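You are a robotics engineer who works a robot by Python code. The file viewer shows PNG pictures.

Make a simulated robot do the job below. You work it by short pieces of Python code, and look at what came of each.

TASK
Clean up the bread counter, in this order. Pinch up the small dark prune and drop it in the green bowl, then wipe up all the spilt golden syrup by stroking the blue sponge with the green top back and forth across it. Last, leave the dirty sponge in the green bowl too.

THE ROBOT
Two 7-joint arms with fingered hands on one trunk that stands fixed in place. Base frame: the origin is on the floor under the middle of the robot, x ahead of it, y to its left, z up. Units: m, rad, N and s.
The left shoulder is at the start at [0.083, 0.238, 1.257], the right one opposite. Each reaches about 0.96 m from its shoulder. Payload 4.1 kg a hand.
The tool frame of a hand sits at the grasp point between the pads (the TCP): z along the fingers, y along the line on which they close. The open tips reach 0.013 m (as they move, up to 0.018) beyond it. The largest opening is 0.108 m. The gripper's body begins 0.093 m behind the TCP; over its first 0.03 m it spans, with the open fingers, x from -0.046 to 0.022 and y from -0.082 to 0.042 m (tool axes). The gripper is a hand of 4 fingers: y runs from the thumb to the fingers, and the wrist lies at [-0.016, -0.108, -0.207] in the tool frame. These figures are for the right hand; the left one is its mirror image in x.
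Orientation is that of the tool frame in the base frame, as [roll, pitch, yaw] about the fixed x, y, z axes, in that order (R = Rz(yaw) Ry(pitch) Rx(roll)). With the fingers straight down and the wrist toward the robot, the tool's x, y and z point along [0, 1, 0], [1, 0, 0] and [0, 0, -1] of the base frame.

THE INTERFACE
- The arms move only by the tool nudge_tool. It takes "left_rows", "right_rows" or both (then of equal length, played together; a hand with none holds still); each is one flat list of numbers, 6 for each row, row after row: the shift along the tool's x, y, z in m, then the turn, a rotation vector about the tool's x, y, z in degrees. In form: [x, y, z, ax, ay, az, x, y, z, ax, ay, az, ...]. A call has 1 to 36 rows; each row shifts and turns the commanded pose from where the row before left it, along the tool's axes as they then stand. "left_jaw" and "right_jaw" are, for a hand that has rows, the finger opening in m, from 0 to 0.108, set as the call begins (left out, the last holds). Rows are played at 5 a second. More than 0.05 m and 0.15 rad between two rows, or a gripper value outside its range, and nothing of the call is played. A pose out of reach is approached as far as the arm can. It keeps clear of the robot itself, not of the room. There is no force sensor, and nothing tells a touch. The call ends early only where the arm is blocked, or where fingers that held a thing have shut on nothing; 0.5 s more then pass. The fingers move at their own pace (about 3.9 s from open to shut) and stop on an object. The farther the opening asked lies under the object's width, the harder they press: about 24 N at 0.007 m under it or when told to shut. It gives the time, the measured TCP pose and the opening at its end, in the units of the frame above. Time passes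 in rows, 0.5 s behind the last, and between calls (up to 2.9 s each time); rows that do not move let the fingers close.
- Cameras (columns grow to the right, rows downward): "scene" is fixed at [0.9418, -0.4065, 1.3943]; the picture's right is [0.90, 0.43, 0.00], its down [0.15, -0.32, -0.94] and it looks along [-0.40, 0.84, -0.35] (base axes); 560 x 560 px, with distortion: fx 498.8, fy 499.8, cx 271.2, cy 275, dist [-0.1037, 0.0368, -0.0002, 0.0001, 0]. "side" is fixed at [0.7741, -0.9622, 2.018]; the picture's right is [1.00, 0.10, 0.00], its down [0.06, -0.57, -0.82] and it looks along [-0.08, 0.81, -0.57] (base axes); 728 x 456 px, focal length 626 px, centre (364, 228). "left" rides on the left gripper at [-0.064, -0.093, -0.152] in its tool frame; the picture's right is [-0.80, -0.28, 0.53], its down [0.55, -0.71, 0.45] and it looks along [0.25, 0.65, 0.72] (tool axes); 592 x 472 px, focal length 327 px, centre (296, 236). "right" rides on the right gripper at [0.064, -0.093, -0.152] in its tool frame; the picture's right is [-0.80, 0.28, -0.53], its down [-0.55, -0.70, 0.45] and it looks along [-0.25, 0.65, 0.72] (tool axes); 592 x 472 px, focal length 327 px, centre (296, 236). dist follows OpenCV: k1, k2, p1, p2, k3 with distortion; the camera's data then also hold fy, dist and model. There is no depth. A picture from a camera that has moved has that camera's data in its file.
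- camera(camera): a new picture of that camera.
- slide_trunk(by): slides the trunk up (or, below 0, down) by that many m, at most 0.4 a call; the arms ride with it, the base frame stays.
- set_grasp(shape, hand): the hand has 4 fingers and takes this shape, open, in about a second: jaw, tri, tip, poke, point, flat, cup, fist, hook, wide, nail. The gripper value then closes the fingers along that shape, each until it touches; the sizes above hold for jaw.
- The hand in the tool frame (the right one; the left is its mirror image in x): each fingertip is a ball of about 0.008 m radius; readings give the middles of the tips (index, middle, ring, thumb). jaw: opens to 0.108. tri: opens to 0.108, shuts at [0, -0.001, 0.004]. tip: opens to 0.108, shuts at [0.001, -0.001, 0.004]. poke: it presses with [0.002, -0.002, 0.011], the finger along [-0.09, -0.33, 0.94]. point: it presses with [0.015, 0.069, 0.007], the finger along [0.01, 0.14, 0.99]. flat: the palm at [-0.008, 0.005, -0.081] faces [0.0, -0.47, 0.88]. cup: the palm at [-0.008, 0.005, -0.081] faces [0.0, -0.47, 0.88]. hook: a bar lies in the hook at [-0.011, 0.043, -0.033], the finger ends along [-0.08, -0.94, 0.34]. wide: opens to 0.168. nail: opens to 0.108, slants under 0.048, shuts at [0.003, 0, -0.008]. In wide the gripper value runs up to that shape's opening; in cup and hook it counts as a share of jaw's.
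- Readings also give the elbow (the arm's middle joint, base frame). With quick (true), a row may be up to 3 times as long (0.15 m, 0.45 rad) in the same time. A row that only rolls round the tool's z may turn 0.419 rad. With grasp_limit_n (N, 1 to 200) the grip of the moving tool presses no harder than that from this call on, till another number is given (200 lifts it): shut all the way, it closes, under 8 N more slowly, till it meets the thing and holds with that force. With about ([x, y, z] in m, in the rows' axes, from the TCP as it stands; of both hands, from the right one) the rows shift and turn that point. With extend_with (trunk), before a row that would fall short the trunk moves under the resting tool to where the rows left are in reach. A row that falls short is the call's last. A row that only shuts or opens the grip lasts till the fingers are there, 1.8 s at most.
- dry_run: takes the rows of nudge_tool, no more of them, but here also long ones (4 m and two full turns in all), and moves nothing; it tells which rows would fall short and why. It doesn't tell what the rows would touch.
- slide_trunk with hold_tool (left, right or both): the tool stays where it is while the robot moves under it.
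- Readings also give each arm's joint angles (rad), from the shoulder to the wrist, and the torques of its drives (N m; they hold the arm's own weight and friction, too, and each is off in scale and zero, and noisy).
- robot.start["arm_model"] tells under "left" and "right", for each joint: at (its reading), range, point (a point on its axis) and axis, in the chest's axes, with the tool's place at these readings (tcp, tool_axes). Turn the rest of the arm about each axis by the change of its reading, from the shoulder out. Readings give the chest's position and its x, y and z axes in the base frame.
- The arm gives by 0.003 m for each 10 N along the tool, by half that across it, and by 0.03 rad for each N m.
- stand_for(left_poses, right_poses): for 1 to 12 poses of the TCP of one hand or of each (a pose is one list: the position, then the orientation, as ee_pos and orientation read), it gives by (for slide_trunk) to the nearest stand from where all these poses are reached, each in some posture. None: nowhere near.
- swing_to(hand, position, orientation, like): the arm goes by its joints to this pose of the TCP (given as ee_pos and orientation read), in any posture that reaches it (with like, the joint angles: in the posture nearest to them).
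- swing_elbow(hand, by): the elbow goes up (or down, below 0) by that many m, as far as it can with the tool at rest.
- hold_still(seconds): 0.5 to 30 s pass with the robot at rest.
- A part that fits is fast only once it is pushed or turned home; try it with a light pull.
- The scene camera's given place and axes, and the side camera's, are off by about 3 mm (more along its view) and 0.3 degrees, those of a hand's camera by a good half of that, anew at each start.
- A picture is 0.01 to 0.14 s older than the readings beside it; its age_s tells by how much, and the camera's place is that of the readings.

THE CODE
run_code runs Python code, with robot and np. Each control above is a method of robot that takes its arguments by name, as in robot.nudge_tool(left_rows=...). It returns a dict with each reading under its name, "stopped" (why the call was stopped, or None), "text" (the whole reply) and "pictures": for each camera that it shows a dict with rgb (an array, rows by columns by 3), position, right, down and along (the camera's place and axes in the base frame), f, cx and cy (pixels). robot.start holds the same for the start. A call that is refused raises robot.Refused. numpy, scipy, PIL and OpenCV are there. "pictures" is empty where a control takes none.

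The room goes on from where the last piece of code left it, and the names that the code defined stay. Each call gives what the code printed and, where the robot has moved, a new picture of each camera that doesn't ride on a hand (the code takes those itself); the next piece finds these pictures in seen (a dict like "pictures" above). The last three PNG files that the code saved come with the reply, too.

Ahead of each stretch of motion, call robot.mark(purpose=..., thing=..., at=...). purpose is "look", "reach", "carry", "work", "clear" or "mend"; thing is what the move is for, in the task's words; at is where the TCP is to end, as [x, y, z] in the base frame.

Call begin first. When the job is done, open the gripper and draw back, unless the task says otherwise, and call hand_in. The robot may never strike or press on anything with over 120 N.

Request:
begin()

```text
The code runs in /workdir/runs/start0.
time: 0.0
left_ee_pos: [0.4703, 0.4831, 1.2692]
left_orientation: [-3.138, -0.001, 1.57]
left_width: 0.1078
left_shape: jaw
left_fingertips: [[-0.0087, 0.0616, 0.0035], [0.0102, 0.0615, 0.0041], [0.028, 0.0627, -0.0007], [0.0072, -0.0616, 0.0018]]
left_joint angles: [0.649, 2.299, -0.482, 2.208, 1.943, -0.829, 0.508]
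left_joint torques: [5.99, 14.03, 6.24, -4.91, -1.12, 0.85, 0.18]
left_elbow: [0.0192, 0.536, 1.4855]
right_ee_pos: [0.4858, 0.0439, 1.2442]
right_orientation: [-3.14, -0.001, 1.569]
right_width: 0.1078
right_shape: jaw
right_fingertips: [[0.009, 0.0609, 0.0041], [-0.0099, 0.0621, 0.0042], [-0.028, 0.0627, -0.0005], [-0.0069, -0.061, 0.0017]]
right_joint angles: [1.934, 0.693, -1.164, 1.885, -1.724, 1.688, -1.546]
right_joint torques: [20.02, 5.7, 11.16, -3.98, 0.0, 0.0, 0.07]
right_elbow: [0.4277, -0.3005, 1.4512]
trunk travel left (down, up): [-0.76, 0.18]
chest position: [0.0026, 0.0024, 1.253]
chest axes: [[1.0, -0.0002, -0.0029], [0.0002, 1.0, -0.0018], [0.0029, 0.0018, 1.0]]
at 0 s; pictures: scene, side
```

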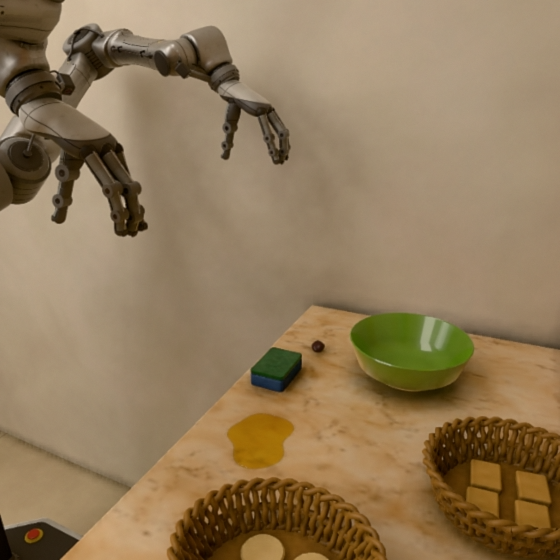

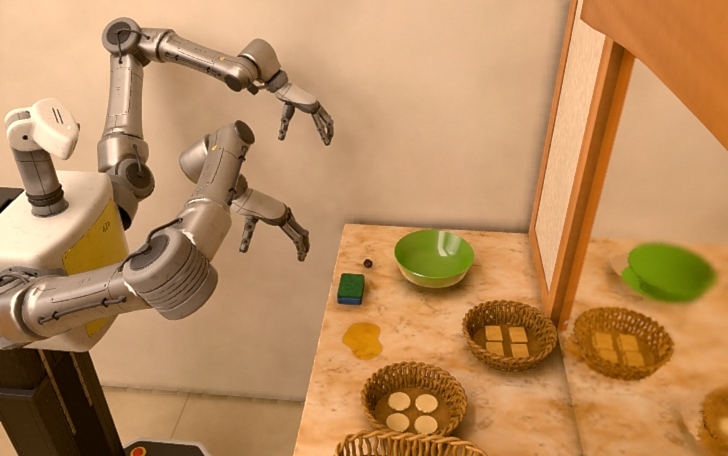

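```python
import cv2, numpy as np
from PIL import Image
S=robot.start
print(S.keys())
print(S['arm_model'])
for k,p in S['pictures'].items():
    print(k,{a:b for a,b in p.items() if a!='rgb'})
def crop(p,box,sc,name):
    im=Image.fromarray(p['rgb'] if isinstance(p,dict) else p).crop(box)
    im=im.resize((im.width*sc,im.height*sc),Image.BICUBIC); im.save(name)
crop(S['pictures']['scene'],(200,280,500,490),4,'a.png')
crop(S['pictures']['side'],(310,210,510,380),5,'b.png')
l=robot.camera(camera='left'); r=robot.camera(camera='right')
print(l['text'])
Image.fromarray(np.hstack([l['pictures']['left']['rgb'],r['pictures']['right']['rgb']])).save('c.png')
```

```text
dict_keys(['stopped', 'text', 'time', 'left_ee_pos', 'left_orientation', 'left_width', 'left_shape', 'left_fingertips', 'left_joint angles', 'left_joint torques', 'left_elbow', 'right_ee_pos', 'right_orientation', 'right_width', 'right_shape', 'right_fingertips', 'right_joint angles', 'right_joint torques', 'right_elbow', 'trunk travel left (down, up)', 'chest position', 'chest axes', 'pictures', 'arm_model'])
{'left': {'at': [0.64856, 2.29895, -0.48171, 2.20837, 1.9429, -0.8299, 0.50737], 'range': [[-1.15192, 2.96706], [-0.40143, 2.56563], [-2.56563, 2.56563], [0.03491, 2.51327], [-2.86234, 2.86234], [-2.00713, 2.00713], [-3.00197, 3.00197]], 'point': [[0.0663, 0.1634, 0.0008], [0.0794, 0.2357, 0.0052], [0.0504, 0.3242, 0.0724], [0.0131, 0.5346, 0.2373], [0.1221, 0.5186, 0.2412], [0.3542, 0.495, 0.2275], [0.3875, 0.4951, 0.1837]], 'axis': [[0.0009, -0.9548, -0.2972], [0.7953, -0.1795, 0.579], [0.2525, -0.7703, -0.5856], [0.1199, 0.6254, -0.771], [-0.9218, 0.3585, 0.1475], [-0.387, -0.873, -0.2967], [-0.6057, -0.002, 0.7957]], 'slides': [False, False, False, False, False, False, False], 'tcp': [0.4634, 0.4793,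 0.021], 'tool_axes': [[0.0004, 1.0, 0.0028], [1.0, -0.0004, 0.0049], [0.0049, 0.0028, -1.0]]}, 'right': {'at': [1.93365, 0.69272, -1.16326, 1.88496, -1.72491, 1.68756, -1.54706], 'range': [[-1.15192, 2.96706], [-0.40143, 2.56563], [-2.56563, 2.56563], [0.03491, 2.51327], [-2.86234, 2.86234], [-2.00713, 2.00713], [-3.00197, 3.00197]], 'point': [[0.0663, -0.1679, 0.0002], [0.0866, -0.2328, 0.0283], [0.1856, -0.2637, 0.0775], [0.4227, -0.3058, 0.1994], [0.441, -0.1997, 0.223], [0.3693, 0.0218, 0.2018], [0.4026, 0.0219, 0.158]], 'axis': [[-0.0009, -0.9559, 0.2938], [0.3575, -0.2747, -0.8926], [0.8625, -0.2694, 0.4284], [-0.4702, -0.1136, 0.8752], [-0.0886, 0.9928, 0.0813], [-0.7956, -0.0214, -0.6055], [0.6056, 0.0018, -0.7958]], 'slides': [False, False, False, False, False, False, False], 'tcp': [0.4785, 0.0385, -0.0046], 'tool_axes': [[0.0008, 1.0, 0.0028], [1.0, -0.0008, 0.0048], [0.0048, 0.0028, -1.0]]}}
scene {'position': array([ 0.9418, -0.4065,  1.3943]), 'right': array([0.9024, 0.4309, 0.    ]), 'down': array([ 0.1516, -0.3175, -0.9361]), 'along': array([-0.4033,  0.8447, -0.3518]), 'f': 498.8, 'cx': 271.2, 'cy': 275.0, 'fy': 499.8, 'dist': array([-1.037e-01,  3.680e-02, -2.000e-04,  1.000e-04,  0.000e+00]), 'model': 'radial', 'age_s': 0.102}
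right {'position': array([0.3931, 0.1082, 1.3966]), 'right': array([ 0.2806, -0.7978,  0.5336]), 'down': array([-0.7057, -0.5483, -0.4487]), 'along': array([ 0.6505, -0.2507, -0.7169]), 'f': 327.3, 'cx': 296.0, 'cy': 236.0, 'age_s': 0.077}
left {'position': array([0.3792, 0.4199, 1.4215]), 'right': array([-0.2828, -0.7978, -0.5325]), 'down': array([-0.7068,  0.5486, -0.4465]), 'along': array([ 0.6483,  0.2501, -0.7191]), 'f': 327.3, 'cx': 296.0, 'cy': 236.0, 'age_s': 0.088}
side {'position': array([ 0.7741, -0.9622,  2.018 ]), 'right': array([0.9953, 0.0967, 0.    ]), 'down': array([ 0.0555, -0.5714, -0.8188]), 'along': array([-0.0792,  0.815 , -0.5741]), 'f': 626.4, 'cx': 364.0, 'cy': 228.0, 'age_s': 0.072}
taken
at 0 s; pictures: a.png, b.png, c.png
```

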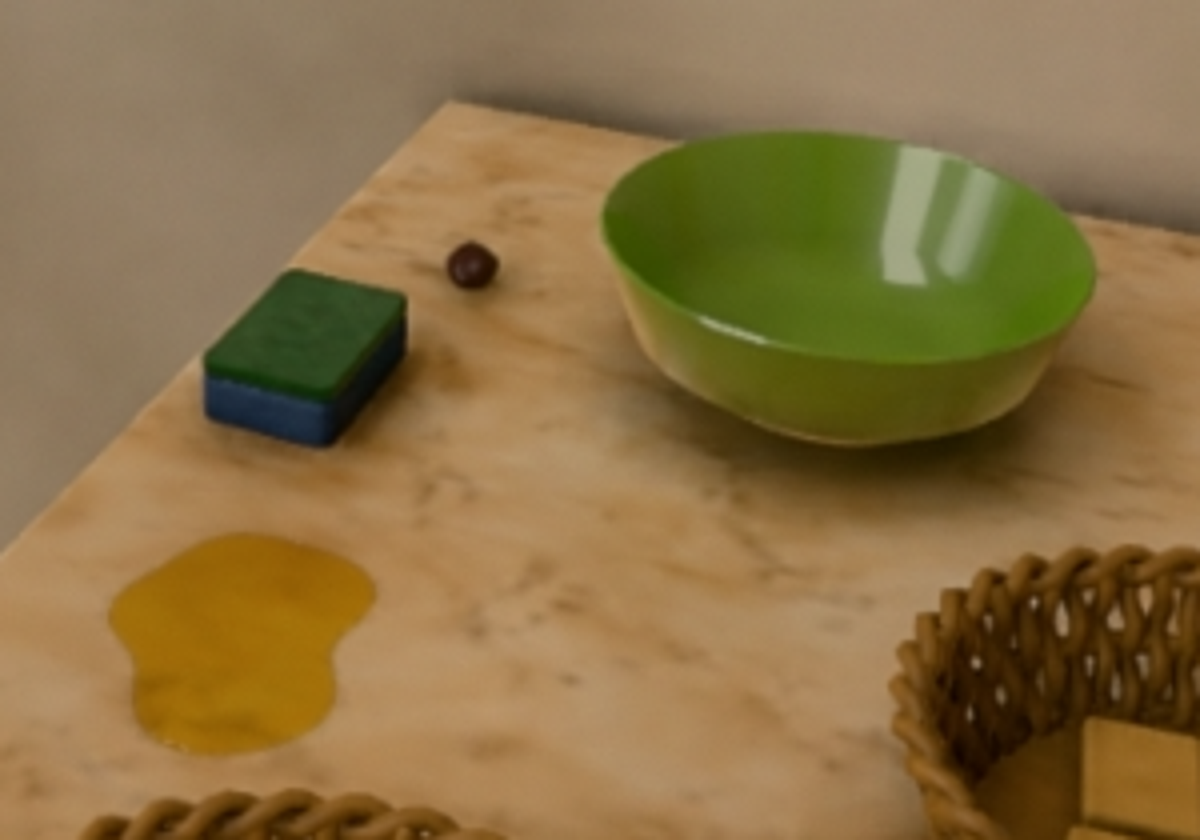

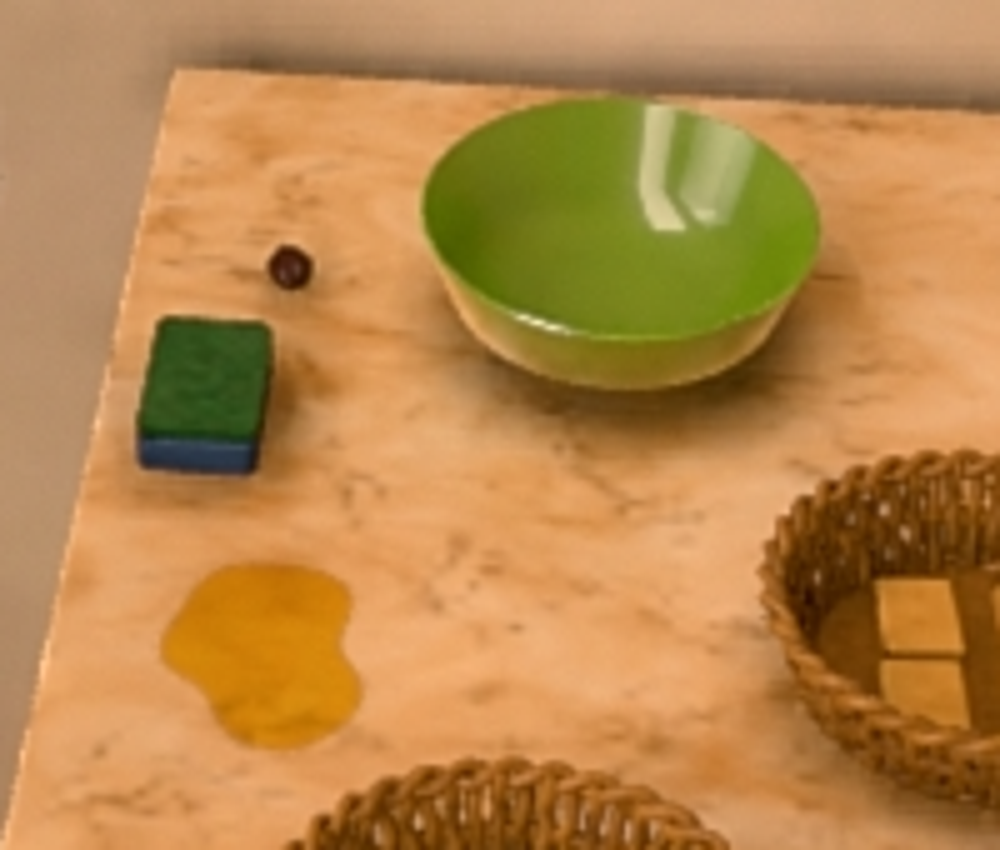

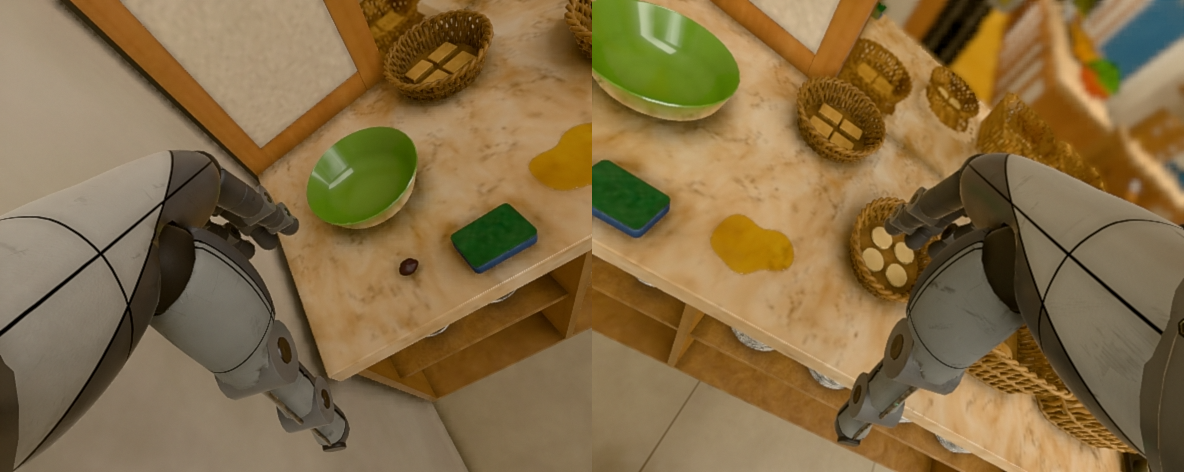

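```python
from scipy.spatial.transform import Rotation as Rot
from scipy.optimize import least_squares
def ray(p,u,v):
    fy=p.get('fy',p['f'])
    if 'dist' in p:
        K=np.array([[p['f'],0,p['cx']],[0,fy,p['cy']],[0,0,1]])
        x,y=cv2.undistortPoints(np.array([[[u,v]]],float),K,np.array(p['dist'])).ravel()
    else: x=(u-p['cx'])/p['f']; y=(v-p['cy'])/fy
    d=p['along']+x*p['right']+y*p['down']
    return np.array(p['position']),d/np.linalg.norm(d)
def proj(p,X):
    X=np.atleast_2d(X)-p['position']
    z=X@p['along']; x=X@p['right']/z; y=X@p['down']/z
    if 'dist' in p:
        k1,k2,p1,p2,k3=p['dist']; r2=x*x+y*y; c=1+k1*r2+k2*r2*r2+k3*r2**3
        x,y=x*c+2*p1*x*y+p2*(r2+2*x*x), y*c+p1*(r2+2*y*y)+2*p2*x*y
    return np.stack([p['cx']+p['f']*x,p['cy']+p.get('fy',p['f'])*y],-1).squeeze()
def onz(p,u,v,z):
    o,d=ray(p,u,v); return o+d*(z-o[2])/d[2]
def tri(obs):
    A=np.zeros((3,3));b=np.zeros(3)
    for p,u,v in obs:
        o,d=ray(p,u,v); M=np.eye(3)-np.outer(d,d); A+=M;b+=M@o
    X=np.linalg.solve(A,b)
    return X,[np.round(proj(p,X)-[u,v],1) for p,u,v in obs]
P0=dict(S['pictures']); P0['left']=l['pictures']['left'];P0['right']=r['pictures']['right']
crop(P0['left'],(292,100,592,400),4,'a.png')
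crop(P0['right'],(0,0,330,310),4,'b.png')
```

```text
at 0 s; pictures: a.png, b.png
```

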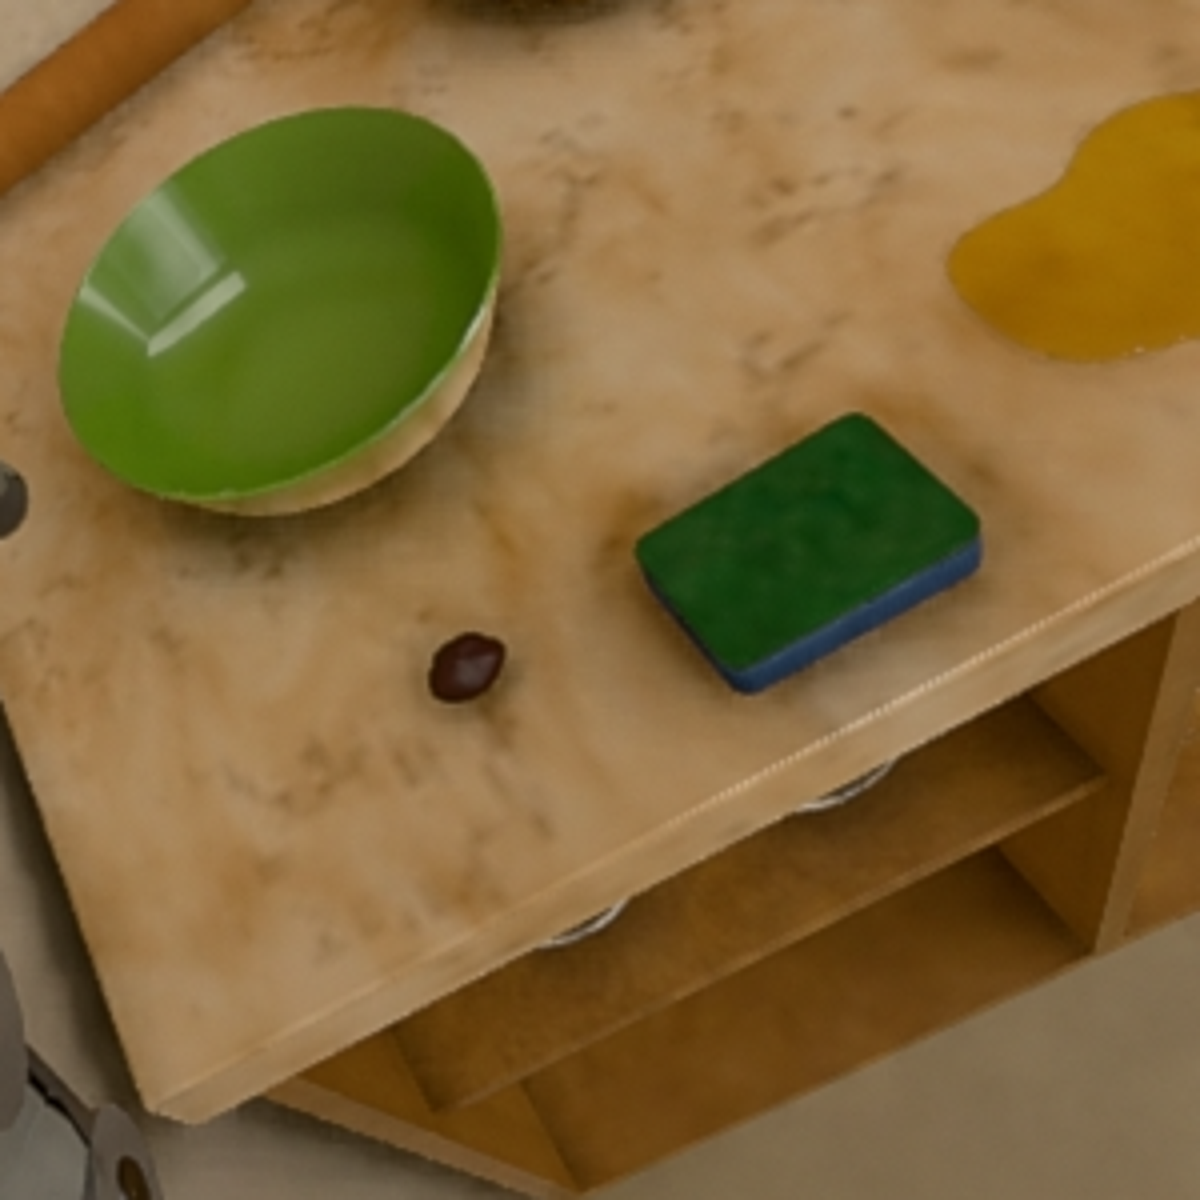

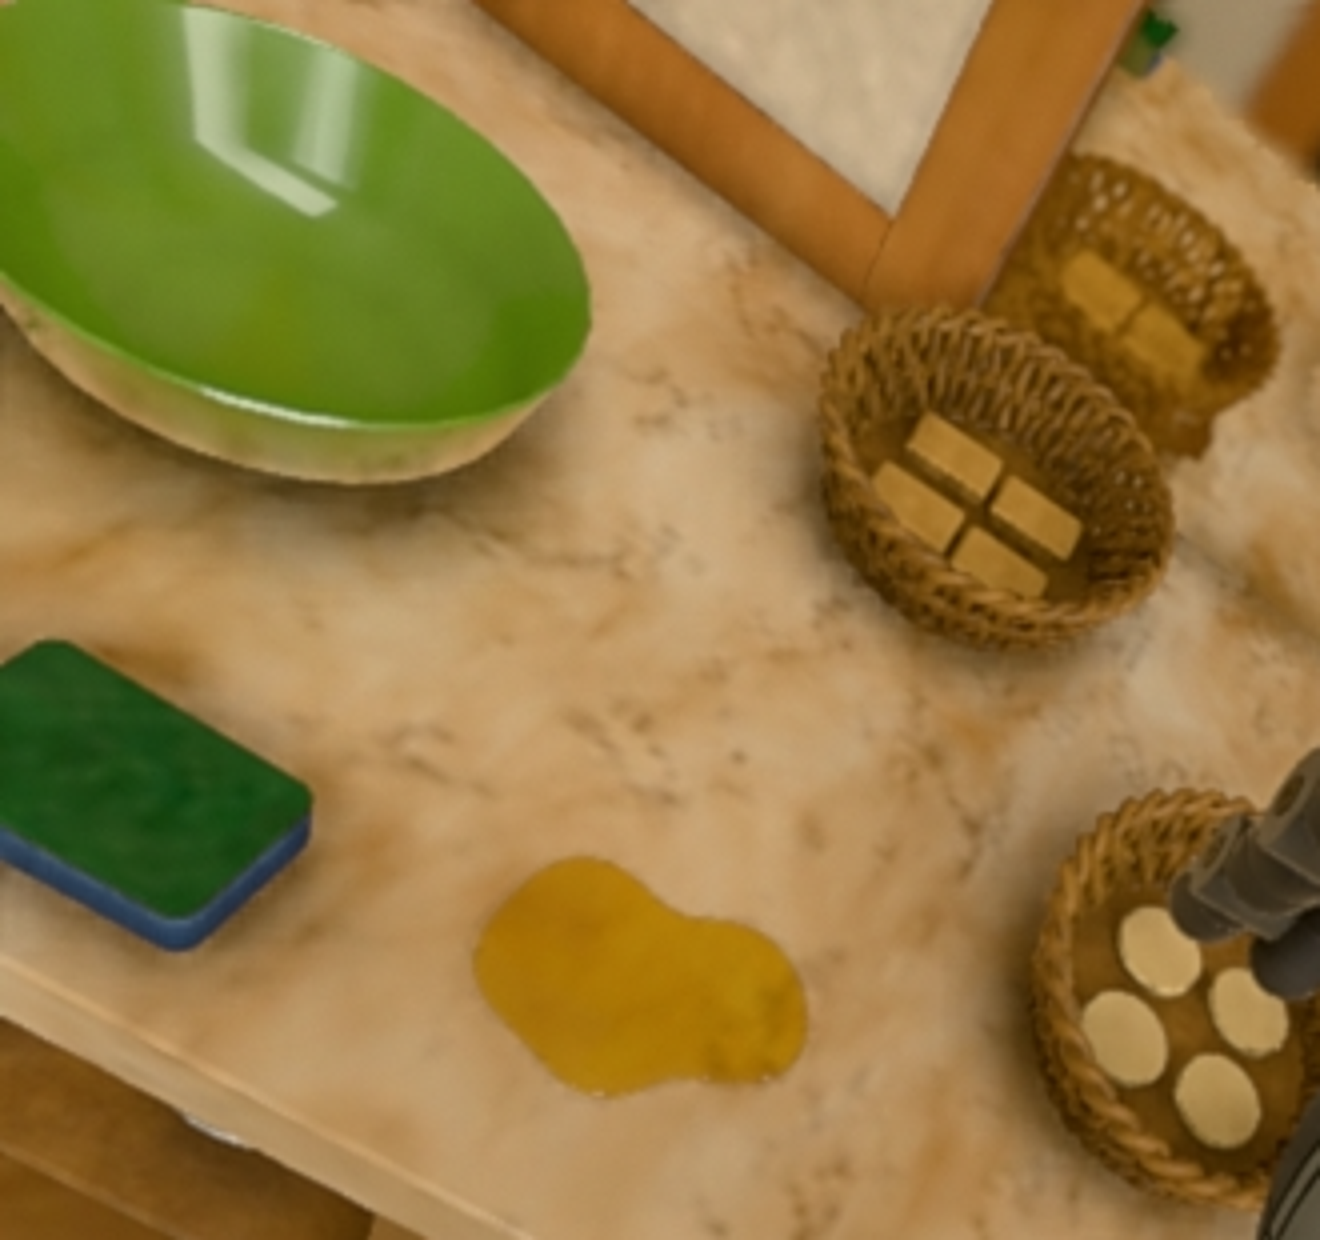

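```python
sc=lambda U,V:(P0['scene'],200+U/4,280+V/4)
sd=lambda U,V:(P0['side'],310+U/5,210+V/5)
lf=lambda U,V:(P0['left'],292+U/4,100+V/4)
rt=lambda U,V:(P0['right'],U/4,V/4)
np.set_printoptions(precision=4,suppress=True,linewidth=150)
for n,o in dict(prune=[sc(472,265),sd(290,267),lf(467,667)],
  corner=[sc(450,101),sd(176,69),lf(150,1108)],
  spot=[sc(570,680),sd(516,627),lf(847,113),rt(739,757)],
  s_xm_yp=[sc(292,266),sd(160,316),lf(735,675)],
  s_xp_yp=[sc(410,292),sd(273,321),lf(631,545),rt(52,633)],
  s_xp_ym=[sc(332,388),sd(260,430),lf(858,406),rt(318,792)],
  s_xm_ym=[sc(200,358),sd(136,425),lf(985,520),rt(178,918)],
  ).items(): print(n,*tri(o))
```

```text
prune [0.6458 0.4355 0.9081] [array([ 0.7, -0.1]), array([-1.4,  0.7]), array([-1.5, -1.1])]
corner [0.5542 0.6418 0.8972] [array([0.5, 0. ]), array([-1.5,  0.7]), array([-1.9, -1.8])]
spot [0.7845 0.1686 0.8993] [array([ 0.7, -0.1]), array([-1.2,  1. ]), array([-0.7, -1. ]), array([-0.6, -0.6])]
s_xm_yp [0.5805 0.3592 0.9294] [array([0.2, 0.1]), array([-1.7,  0.6]), array([-2.9, -1.9])]
s_xp_yp [0.6433 0.3572 0.9313] [array([0.7, 0.2]), array([-1.6,  0.9]), array([-1.5, -1.7]), array([-1.2, -0.9])]
s_xp_ym [0.6443 0.2655 0.9319] [array([0.5, 0.1]), array([-2. ,  1.2]), array([-2.2, -1.5]), array([-0.4, -1.4])]
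s_xm_ym [0.5811 0.2647 0.9316] [array([ 0.6, -0.4]), array([-1.3,  1. ]), array([-0.9, -0.7]), array([-0.2, -1.2])]
at 0 s; pictures: none, as the robot has not moved
```

```python
def ortho(p,z,x0=0.5,x1=1.05,y0=-0.2,y1=0.7,res=0.001,grid=True):
    xs=np.arange(x1,x0,-res); ys=np.arange(y1,y0,-res)
    X,Y=np.meshgrid(xs,ys,indexing='ij')
    uv=proj(p,np.stack([X.ravel(),Y.ravel(),np.full(X.size,z)],1)).reshape(X.shape+(2,)).astype(np.float32)-0.5
    im=cv2.remap(np.ascontiguousarray(p['rgb']),uv[...,0],uv[...,1],cv2.INTER_CUBIC)
    if grid:
        for x in np.arange(np.ceil(x0/0.05)*0.05,x1,0.05):
            r=int(round((x1-x)/res)); 
            if r<im.shape[0]: im[r,::4]=255; cv2.putText(im,'%.2f'%x,(0,r),0,0.4,(255,255,255))
        for y in np.arange(np.ceil(y0/0.05)*0.05,y1,0.05):
            c=int(round((y1-y)/res)); 
            if c<im.shape[1]: im[::4,c]=255; cv2.putText(im,'%.2f'%y,(c,12),0,0.4,(255,255,255))
    return im
Image.fromarray(np.vstack([ortho(P0['scene'],.899),ortho(P0['side'],.899)])).save('a.png')
Image.fromarray(np.vstack([ortho(P0['left'],.899),ortho(P0['right'],.899)])).save('b.png')
def Rm(o): return Rot.from_euler('xyz',o).as_matrix()
def tips(s,h): return np.array(s[h+'_ee_pos'])+np.array(s[h+'_fingertips'])@Rm(s[h+'_orientation']).T
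def mark_img(p,pts,box,s):
    im=np.array(Image.fromarray(p['rgb']).crop(box).resize(((box[2]-box[0])*s,(box[3]-box[1])*s),Image.BICUBIC))
    for u,v in np.atleast_2d(proj(p,pts)):
        cv2.circle(im,(int((u-box[0])*s),int((v-box[1])*s)),2,(255,0,0),-1)
    return im
T=np.vstack([tips(S,'left'),tips(S,'right')])
Image.fromarray(np.vstack([mark_img(P0['scene'],T,(30,110,300,250),4),mark_img(P0['side'],T,(180,110,396,270),5)])).save('c.png')
```

```text
at 0 s; pictures: a.png, b.png, c.png
```

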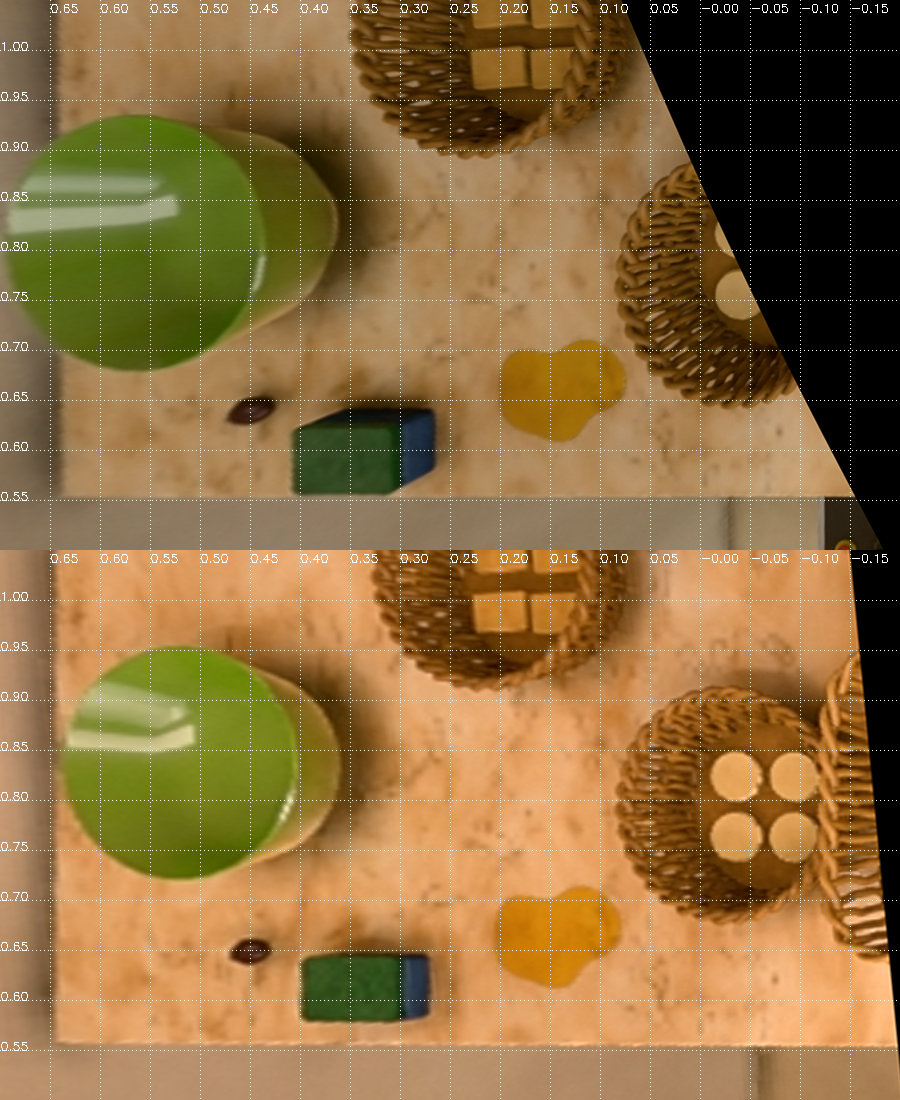

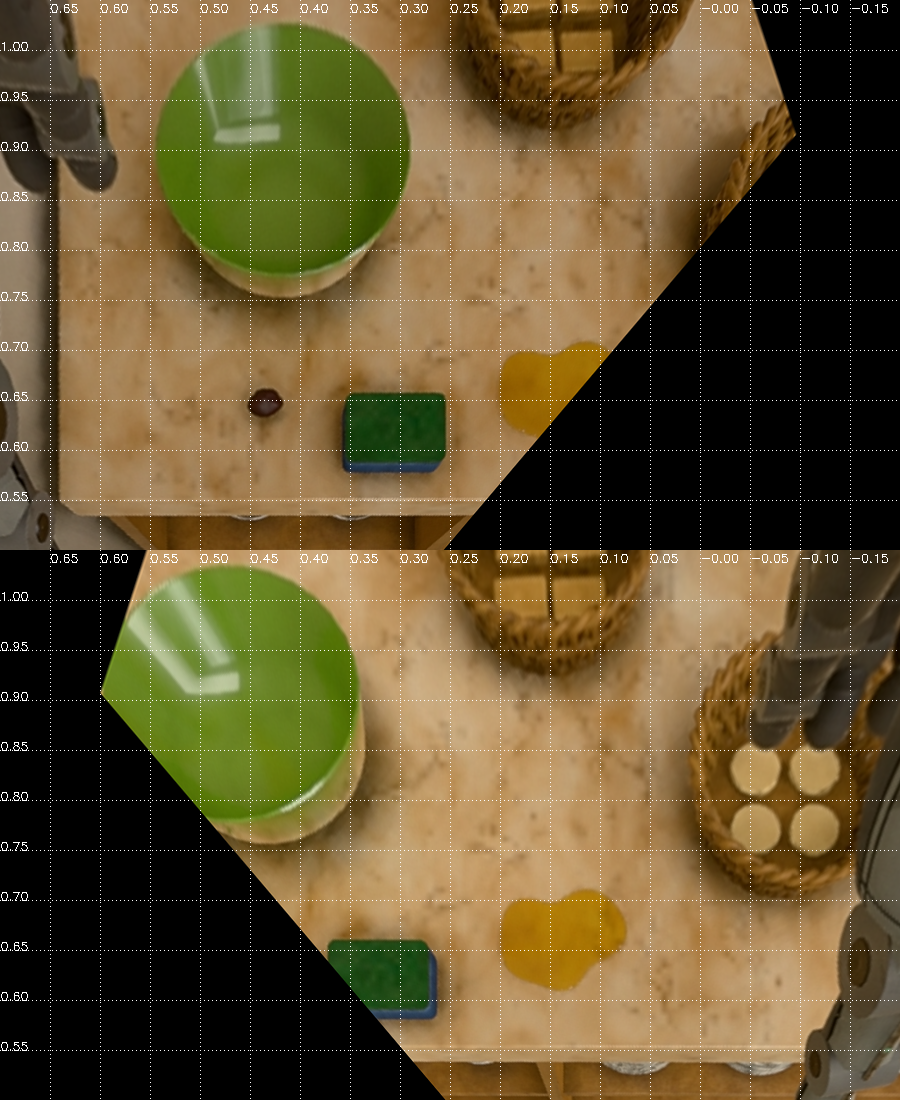

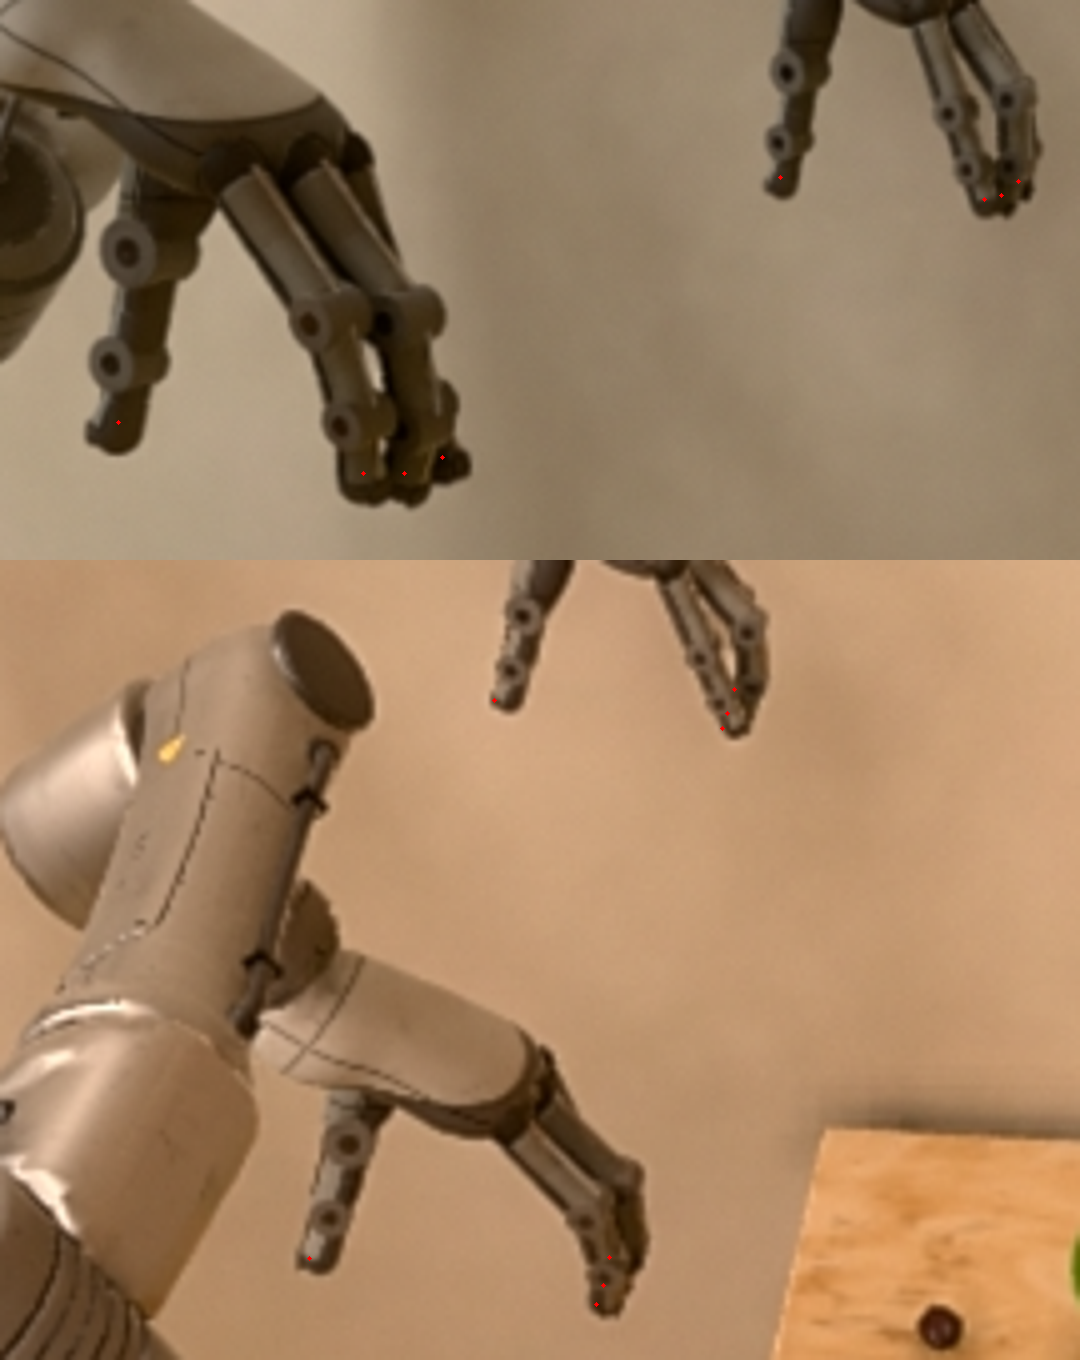

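```python
print('wall floor line',onz(P0['side'],110,387,0),onz(P0['side'],300,402,0),onz(P0['scene'],10,434,0),onz(P0['scene'],125,485,0))
# bowl rim
rim=[sc(602,215),sc(800,131),sc(1097,268),sc(900,361),sc(700,318),sc(680,146),sc(1020,185),
     sd(422,208),sd(600,96),sd(821,232),sd(630,339),sd(480,296),
     lf(60,360),lf(350,106),lf(501,245),lf(210,497),lf(400,420),lf(150,195),
     rt(591,315),rt(400,427),rt(100,345),rt(400,80)]
def f(q): return [np.linalg.norm(onz(p,u,v,q[2])[:2]-q[:2])-q[3] for p,u,v in rim]
rs=least_squares(f,[0.83,0.42,0.96,0.11]); print('bowl',rs.x,np.round(rs.fun,4))
down=[np.pi,0,np.pi/2]
for h in ['left','right']:
    for name,ps in dict(all=[[0.646,0.4355,0.91],[0.82,0.42,0.97],[0.612,0.312,0.92],[0.66,0.08,0.92]],sp=[[0.81,0.41,0.97],[0.612,0.312,0.92],[0.66,0.08,0.92]]).items():
        print(h,name,robot.stand_for(**{h+'_poses':[p+down for p in ps]})['text'])
def rows_from(poses,p0,R0):
    out=[]
    for p,R in poses:
        out+=list(R0.T@(np.array(p)-p0))+list(np.degrees(Rot.from_matrix(R0.T@R).as_rotvec()))
        p0,R0=np.array(p),R
    return [float(x) for x in out]
RD=Rm(down)
pl=np.array(S['left_ee_pos']);Rl=Rm(S['left_orientation'])
d=robot.dry_run(left_rows=rows_from([([0.646,0.4355,1.0],RD),([0.646,0.4355,0.91],RD),([0.646,0.4355,1.02],RD),([0.83,0.42,1.0],RD),([0.612,0.312,0.92],RD),([0.66,0.08,0.92],RD)],pl,Rl))
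print(d)
```

```text
wall floor line [-0.4355  0.6656  0.    ] [0.3575 0.6652 0.    ] [-0.838   0.6606  0.    ] [-0.1827  0.6599  0.    ]
bowl [0.8283 0.4186 0.9743 0.1089] [ 0.0009  0.0005 -0.0004  0.0003  0.0006  0.0005 -0.0014 -0.0049  0.0046  0.005  -0.0023 -0.0049 -0.0027 -0.0009  0.0025  0.0006  0.0023 -0.0049
  0.0033  0.0019 -0.0004 -0.0002]
left all by: 0.0
left sp by: 0.0
right all by: None
right sp by: None
{'stopped': None, 'text': 'every row is in reach\nleft fingertips at the last pose, as now bent (base frame): [[0.722, 0.07, 0.918], [0.723, 0.089, 0.918], [0.723, 0.107, 0.922], [0.6, 0.086, 0.92]]', 'every row is in reach': '', 'left fingertips at the last pose, as now bent (base frame)': [[0.722, 0.07, 0.918], [0.723, 0.089, 0.918], [0.723, 0.107, 0.922], [0.6, 0.086, 0.92]], 'pictures': {}}
at 0 s; pictures: scene, side
```

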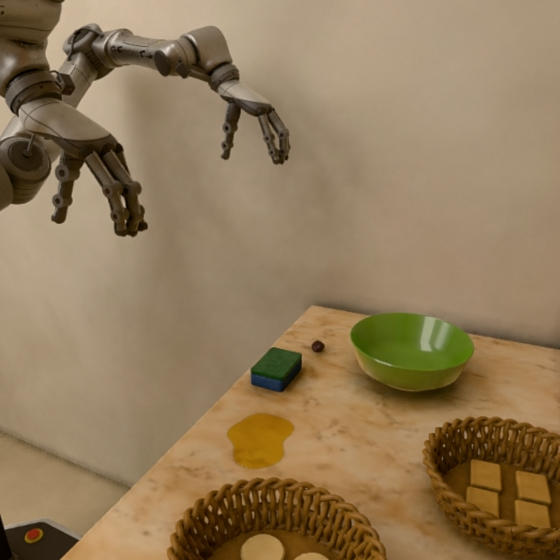

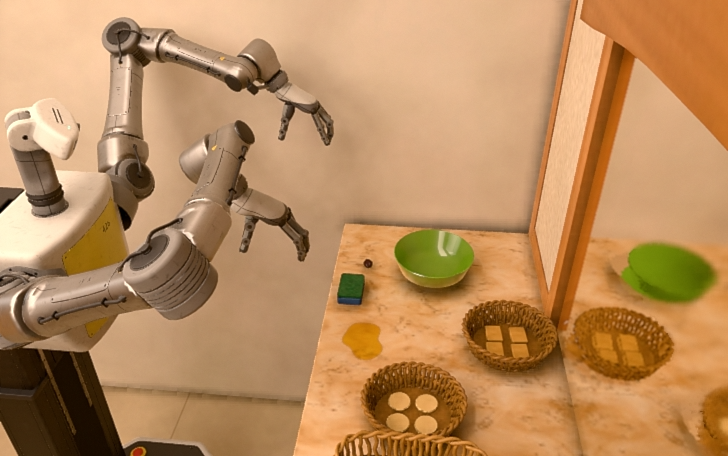

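```python
AM=S['arm_model']
def fk(h,q,s):
    m=AM[h]; Rc=np.array(s['chest axes']).T; pc=np.array(s['chest position'])
    R=np.eye(3);t=np.zeros(3);pts=[];axs=[]
    for i in range(7):
        a=R@np.array(m['axis'][i]);a/=np.linalg.norm(a);p=R@np.array(m['point'][i])+t
        pts.append(pc+Rc@p);axs.append(Rc@a)
        Ri=Rot.from_rotvec(a*(q[i]-m['at'][i])).as_matrix()
        R=Ri@R;t=Ri@(t-p)+p
    return pc+Rc@(R@np.array(m['tcp'])+t),Rc@R@np.array(m['tool_axes']).T,np.array(pts),np.array(axs)
def jac(h,q,s):
    p,R,pts,axs=fk(h,q,s); return np.vstack([np.cross(axs,p-pts).T,axs.T])
def sim(h,q,s,poses,n=20,show=4):
    q=np.array(q,float)
    for pt,Rt in poses:
        p0,R0,_,_=fk(h,q,s); rv=Rot.from_matrix(Rt@R0.T).as_rotvec()
        for k in range(1,n+1):
            pk=p0+(np.array(pt)-p0)*k/n;Rk=Rot.from_rotvec(rv*k/n).as_matrix()@R0
            for _ in range(5):
                p,R,pts,_=fk(h,q,s);e=np.r_[pk-p,Rot.from_matrix(Rk@R.T).as_rotvec()]
                J=jac(h,q,s);q+=J.T@np.linalg.solve(J@J.T+1e-5*np.eye(6),e)
            if k%(n//show)==0: print(np.round(p,3),'elbow',np.round(pts[3],3),'wr',np.round(pts[5],3),np.round(q,2))
    return q
print(fk('left',S['left_joint angles'],S)[:3])
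sim('left',S['left_joint angles'],S,[([0.646,0.4355,1.0],RD),([0.646,0.4355,0.91],RD),([0.83,0.42,1.0],RD),([0.612,0.312,0.92],RD),([0.66,0.08,0.92],RD)])
ims=[]
for k in ['scene','side','left']:
    u,v=proj(P0[k],[0.6458,0.4355,0.9081]).astype(int)
    ims.append(np.array(Image.fromarray(P0[k]['rgb']).crop((u-20,v-20,u+20,v+20)).resize((400,400),Image.BICUBIC)))
    g=P0[k]['rgb'][v-15:v+16,u-15:u+16,1].astype(float); m=g<(np.median(g)+25)/2
    yy,xx=np.nonzero(m); D=(np.array([0.6458,0.4355,0.9081])-P0[k]['position'])@P0[k]['along']
    print(k,xx.mean()+u-15+.5,yy.mean()+v-15+.5,4*np.sqrt(np.linalg.eigvalsh(np.cov(xx,yy)))*D/P0[k]['f'])
ims.append(ortho(P0['left'],0.909,0.605,0.685,0.395,0.475,0.0002)[:400,:400])
Image.fromarray(np.hstack(ims)).save('a.png')
```

```text
(array([0.4664, 0.4816, 1.2721]), array([[ 0.    ,  1.    ,  0.0032],
       [ 1.    ,  0.    ,  0.0001],
       [ 0.0001,  0.0032, -1.    ]]), array([[0.0689, 0.1658, 1.2533],
       [0.0821, 0.2381, 1.2576],
       [0.0533, 0.3267, 1.3247],
       [0.0164, 0.5374, 1.4893],
       [0.1254, 0.5215, 1.4929],
       [0.3575, 0.4979, 1.4787],
       [0.3907, 0.4979, 1.4349]]))
[0.511 0.47  1.204] elbow [0.071 0.572 1.447] wr [0.403 0.486 1.411] [ 0.43  2.11 -0.38  2.23  1.62 -0.8   0.72]
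[0.556 0.459 1.136] elbow [0.135 0.614 1.315] wr [0.448 0.475 1.343] [ 0.42  1.71 -0.32  2.18  1.29 -1.07  0.8 ]
[0.601 0.447 1.068] elbow [0.184 0.608 1.235] wr [0.493 0.463 1.275] [ 0.51  1.47 -0.47  2.08  1.08 -1.13  0.8 ]
[0.646 0.435 1.   ] elbow [0.224 0.586 1.175] wr [0.538 0.452 1.207] [ 0.56  1.28 -0.59  1.93  0.93 -1.11  0.77]
[0.646 0.436 0.978] elbow [0.222 0.583 1.163] wr [0.538 0.452 1.184] [ 0.53  1.25 -0.6   1.91  0.89 -1.08  0.77]
[0.646 0.436 0.955] elbow [0.221 0.58  1.151] wr [0.538 0.452 1.162] [ 0.51  1.23 -0.62  1.89  0.85 -1.05  0.77]
[0.646 0.435 0.932] elbow [0.219 0.577 1.138] wr [0.538 0.452 1.139] [ 0.48  1.2  -0.63  1.87  0.81 -1.02  0.77]
[0.646 0.435 0.91 ] elbow [0.218 0.573 1.126] wr [0.538 0.452 1.117] [ 0.46  1.17 -0.65  1.84  0.77 -0.99  0.77]
[0.692 0.432 0.933] elbow [0.259 0.555 1.13 ] wr [0.584 0.448 1.139] [ 0.6   1.11 -0.68  1.72  0.84 -1.03  0.7 ]
[0.738 0.428 0.955] elbow [0.299 0.532 1.138] wr [0.63  0.444 1.162] [ 0.74  1.05 -0.7   1.56  0.89 -1.06  0.62]
[0.784 0.424 0.978] elbow [0.34  0.503 1.151] wr [0.676 0.44  1.184] [ 0.87  0.97 -0.73  1.38  0.94 -1.07  0.53]
[0.83 0.42 1.  ] elbow [0.382 0.465 1.17 ] wr [0.722 0.436 1.207] [ 1.01  0.88 -0.76  1.15  0.99 -1.07  0.41]
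[0.775 0.393 0.98 ] elbow [0.34  0.501 1.146] wr [0.667 0.409 1.187] [ 0.86  0.96 -0.74  1.47  0.89 -1.11  0.61]
[0.721 0.366 0.96 ] elbow [0.304 0.524 1.128] wr [0.613 0.382 1.167] [ 0.73  1.01 -0.73  1.71  0.79 -1.15  0.77]
[0.666 0.339 0.94 ] elbow [0.272 0.538 1.111] wr [0.558 0.355 1.147] [ 0.62  1.04 -0.72  1.91  0.69 -1.19  0.91]
[0.612 0.312 0.92 ] elbow [0.243 0.546 1.094] wr [0.504 0.328 1.127] [ 0.51  1.05 -0.74  2.08  0.57 -1.25  1.03]
[0.624 0.254 0.92 ] elbow [0.28  0.511 1.073] wr [0.516 0.27  1.127] [ 0.59  0.93 -0.8   2.06  0.51 -1.35  1.08]
[0.636 0.196 0.92 ] elbow [0.315 0.469 1.058] wr [0.528 0.212 1.127] [ 0.67  0.8  -0.86  2.02  0.46 -1.43  1.12]
[0.648 0.138 0.92 ] elbow [0.347 0.424 1.049] wr [0.54  0.154 1.127] [ 0.75  0.67 -0.92  1.95  0.42 -1.49  1.16]
[0.66 0.08 0.92] elbow [0.373 0.374 1.046] wr [0.552 0.096 1.127] [ 0.82  0.55 -0.97  1.85  0.39 -1.53  1.2 ]
scene 318.2857142857143 347.1746031746032 [0.0245 0.0267]
side 363.5642201834862 269.4357798165138 [0.0321 0.1007]
left 408.5615384615385 267.1461538461538 [0.0266 0.0348]
at 0 s; pictures: a.png
```

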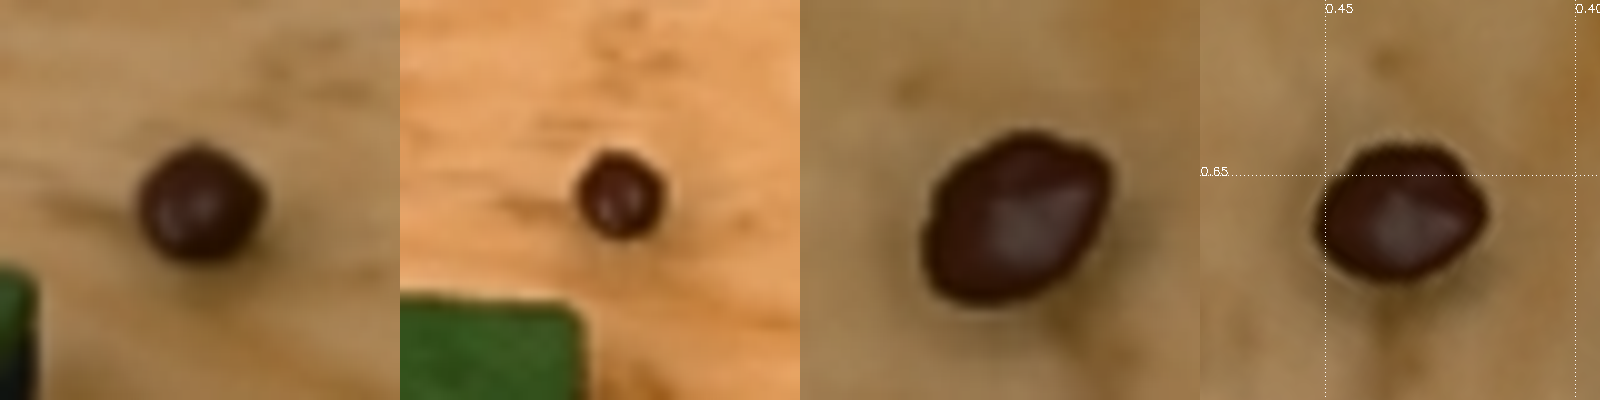

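```python
def ik(h,q0,s,pt,Rt,ey=None):
    def f(q):
        p,R,pts,_=fk(h,q,s)
        e=np.r_[100*(p-pt),30*Rot.from_matrix(Rt@R.T).as_rotvec(),0.02*(q-q0)]
        if ey is not None: e=np.r_[e,10*(pts[3][1]-ey)]
        return e
    rg=np.array(AM[h]['range'])
    return least_squares(f,q0,bounds=(rg[:,0],rg[:,1])).x
q0=np.array(S['left_joint angles'])
for ey in [0.46,0.49,0.52]:
    q1=ik('left',q0,S,np.array([0.646,0.4355,0.98]),RD,ey)
    print(ey,np.round(q1,2))
    for t in np.linspace(0,1,6):
        p,R,pts,ax=fk('left',q0+(q1-q0)*t,S); print('   ',np.round(p,3),np.round(pts[3],3),np.round(ax[3],2),np.round(np.degrees(Rot.from_matrix(R@RD.T).magnitude())))
q1=ik('left',q0,S,np.array([0.646,0.4355,0.98]),RD,0.49)
sim('left',q1,S,[([0.646,0.4355,0.91],RD),([0.646,0.4355,1.01],RD),([0.83,0.42,1.0],RD),([0.612,0.312,0.92],RD),([0.66,0.08,0.92],RD)],show=2)
crop(P0['side'],(60,0,360,330),4,'a.png')
```

```text
0.46 [ 0.43  0.66  0.03  1.87  0.59 -1.6   0.27]
    [0.466 0.482 1.272] [0.016 0.537 1.489] [ 0.12  0.62 -0.77] 0.0
    [0.528 0.475 1.233] [0.09  0.592 1.407] [ 0.22  0.38 -0.9 ] 11.0
    [0.585 0.468 1.192] [0.157 0.612 1.305] [ 0.27  0.07 -0.96] 17.0
    [0.629 0.463 1.141] [0.209 0.595 1.194] [ 0.26 -0.26 -0.93] 16.0
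    [0.652 0.456 1.071] [0.242 0.543 1.087] [ 0.22 -0.56 -0.8 ] 11.0
    [0.646 0.435 0.98 ] [0.255 0.46  0.996] [ 0.17 -0.8  -0.57] 0.0
0.49 [ 0.41  0.76 -0.06  1.88  0.66 -1.52  0.37]
    [0.466 0.482 1.272] [0.016 0.537 1.489] [ 0.12  0.62 -0.77] 0.0
    [0.524 0.478 1.23 ] [0.086 0.59  1.412] [ 0.2   0.39 -0.9 ] 9.0
    [0.577 0.472 1.184] [0.148 0.612 1.317] [ 0.23  0.11 -0.97] 14.0
    [0.62  0.465 1.13 ] [0.197 0.602 1.212] [ 0.22 -0.19 -0.96] 14.0
    [0.645 0.455 1.063] [0.23  0.56  1.109] [ 0.18 -0.48 -0.86] 9.0
    [0.646 0.435 0.98 ] [0.244 0.49  1.017] [ 0.12 -0.72 -0.68] 0.0
0.52 [ 0.41  0.88 -0.16  1.89  0.74 -1.43  0.47]
    [0.466 0.482 1.272] [0.016 0.537 1.489] [ 0.12  0.62 -0.77] 0.0
    [0.52  0.482 1.227] [0.081 0.587 1.419] [ 0.18  0.41 -0.89] 7.0
    [0.569 0.478 1.177] [0.139 0.611 1.331] [ 0.19  0.16 -0.97] 11.0
    [0.61  0.47  1.121] [0.186 0.607 1.234] [ 0.17 -0.11 -0.98] 11.0
    [0.638 0.457 1.055] [0.218 0.576 1.136] [ 0.12 -0.38 -0.92] 7.0
    [0.646 0.435 0.98 ] [0.234 0.52  1.045] [ 0.07 -0.62 -0.78] 0.0
[0.646 0.435 0.945] elbow [0.232 0.484 1.003] wr [0.538 0.452 1.152] [ 0.37  0.74 -0.08  1.84  0.63 -1.45  0.35]
[0.646 0.435 0.91 ] elbow [0.222 0.476 0.99 ] wr [0.538 0.452 1.117] [ 0.34  0.71 -0.1   1.8   0.59 -1.38  0.33]
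[0.646 0.436 0.96 ] elbow [0.237 0.486 1.008] wr [0.538 0.452 1.167] [ 0.39  0.75 -0.07  1.86  0.64 -1.48  0.35]
[0.646 0.436 1.01 ] elbow [0.255 0.495 1.03 ] wr [0.538 0.452 1.217] [ 0.45  0.79 -0.04  1.9   0.7  -1.58  0.38]
[0.738 0.428 1.005] elbow [0.325 0.461 1.06 ] wr [0.63  0.444 1.212] [ 0.67  0.73 -0.17  1.55  0.66 -1.46  0.3 ]
[0.83 0.42 1.  ] elbow [0.395 0.41  1.112] wr [0.722 0.436 1.207] [ 0.93  0.64 -0.28  1.09  0.66 -1.27  0.18]
[0.721 0.366 0.96 ] elbow [0.31  0.437 1.021] wr [0.613 0.382 1.167] [ 0.59  0.64 -0.23  1.66  0.54 -1.45  0.41]
[0.612 0.312 0.92 ] elbow [0.227 0.435 0.961] wr [0.504 0.328 1.127] [ 0.34  0.59 -0.27  2.04  0.4  -1.56  0.55]
[0.636 0.196 0.92 ] elbow [0.279 0.364 0.953] wr [0.528 0.212 1.127] [ 0.48  0.42 -0.45  1.97  0.23 -1.63  0.68]
[0.66 0.08 0.92] elbow [0.323 0.284 0.962] wr [0.552 0.096 1.127] [ 0.62  0.23 -0.6   1.79  0.11 -1.65  0.79]
at 0 s; pictures: a.png
```

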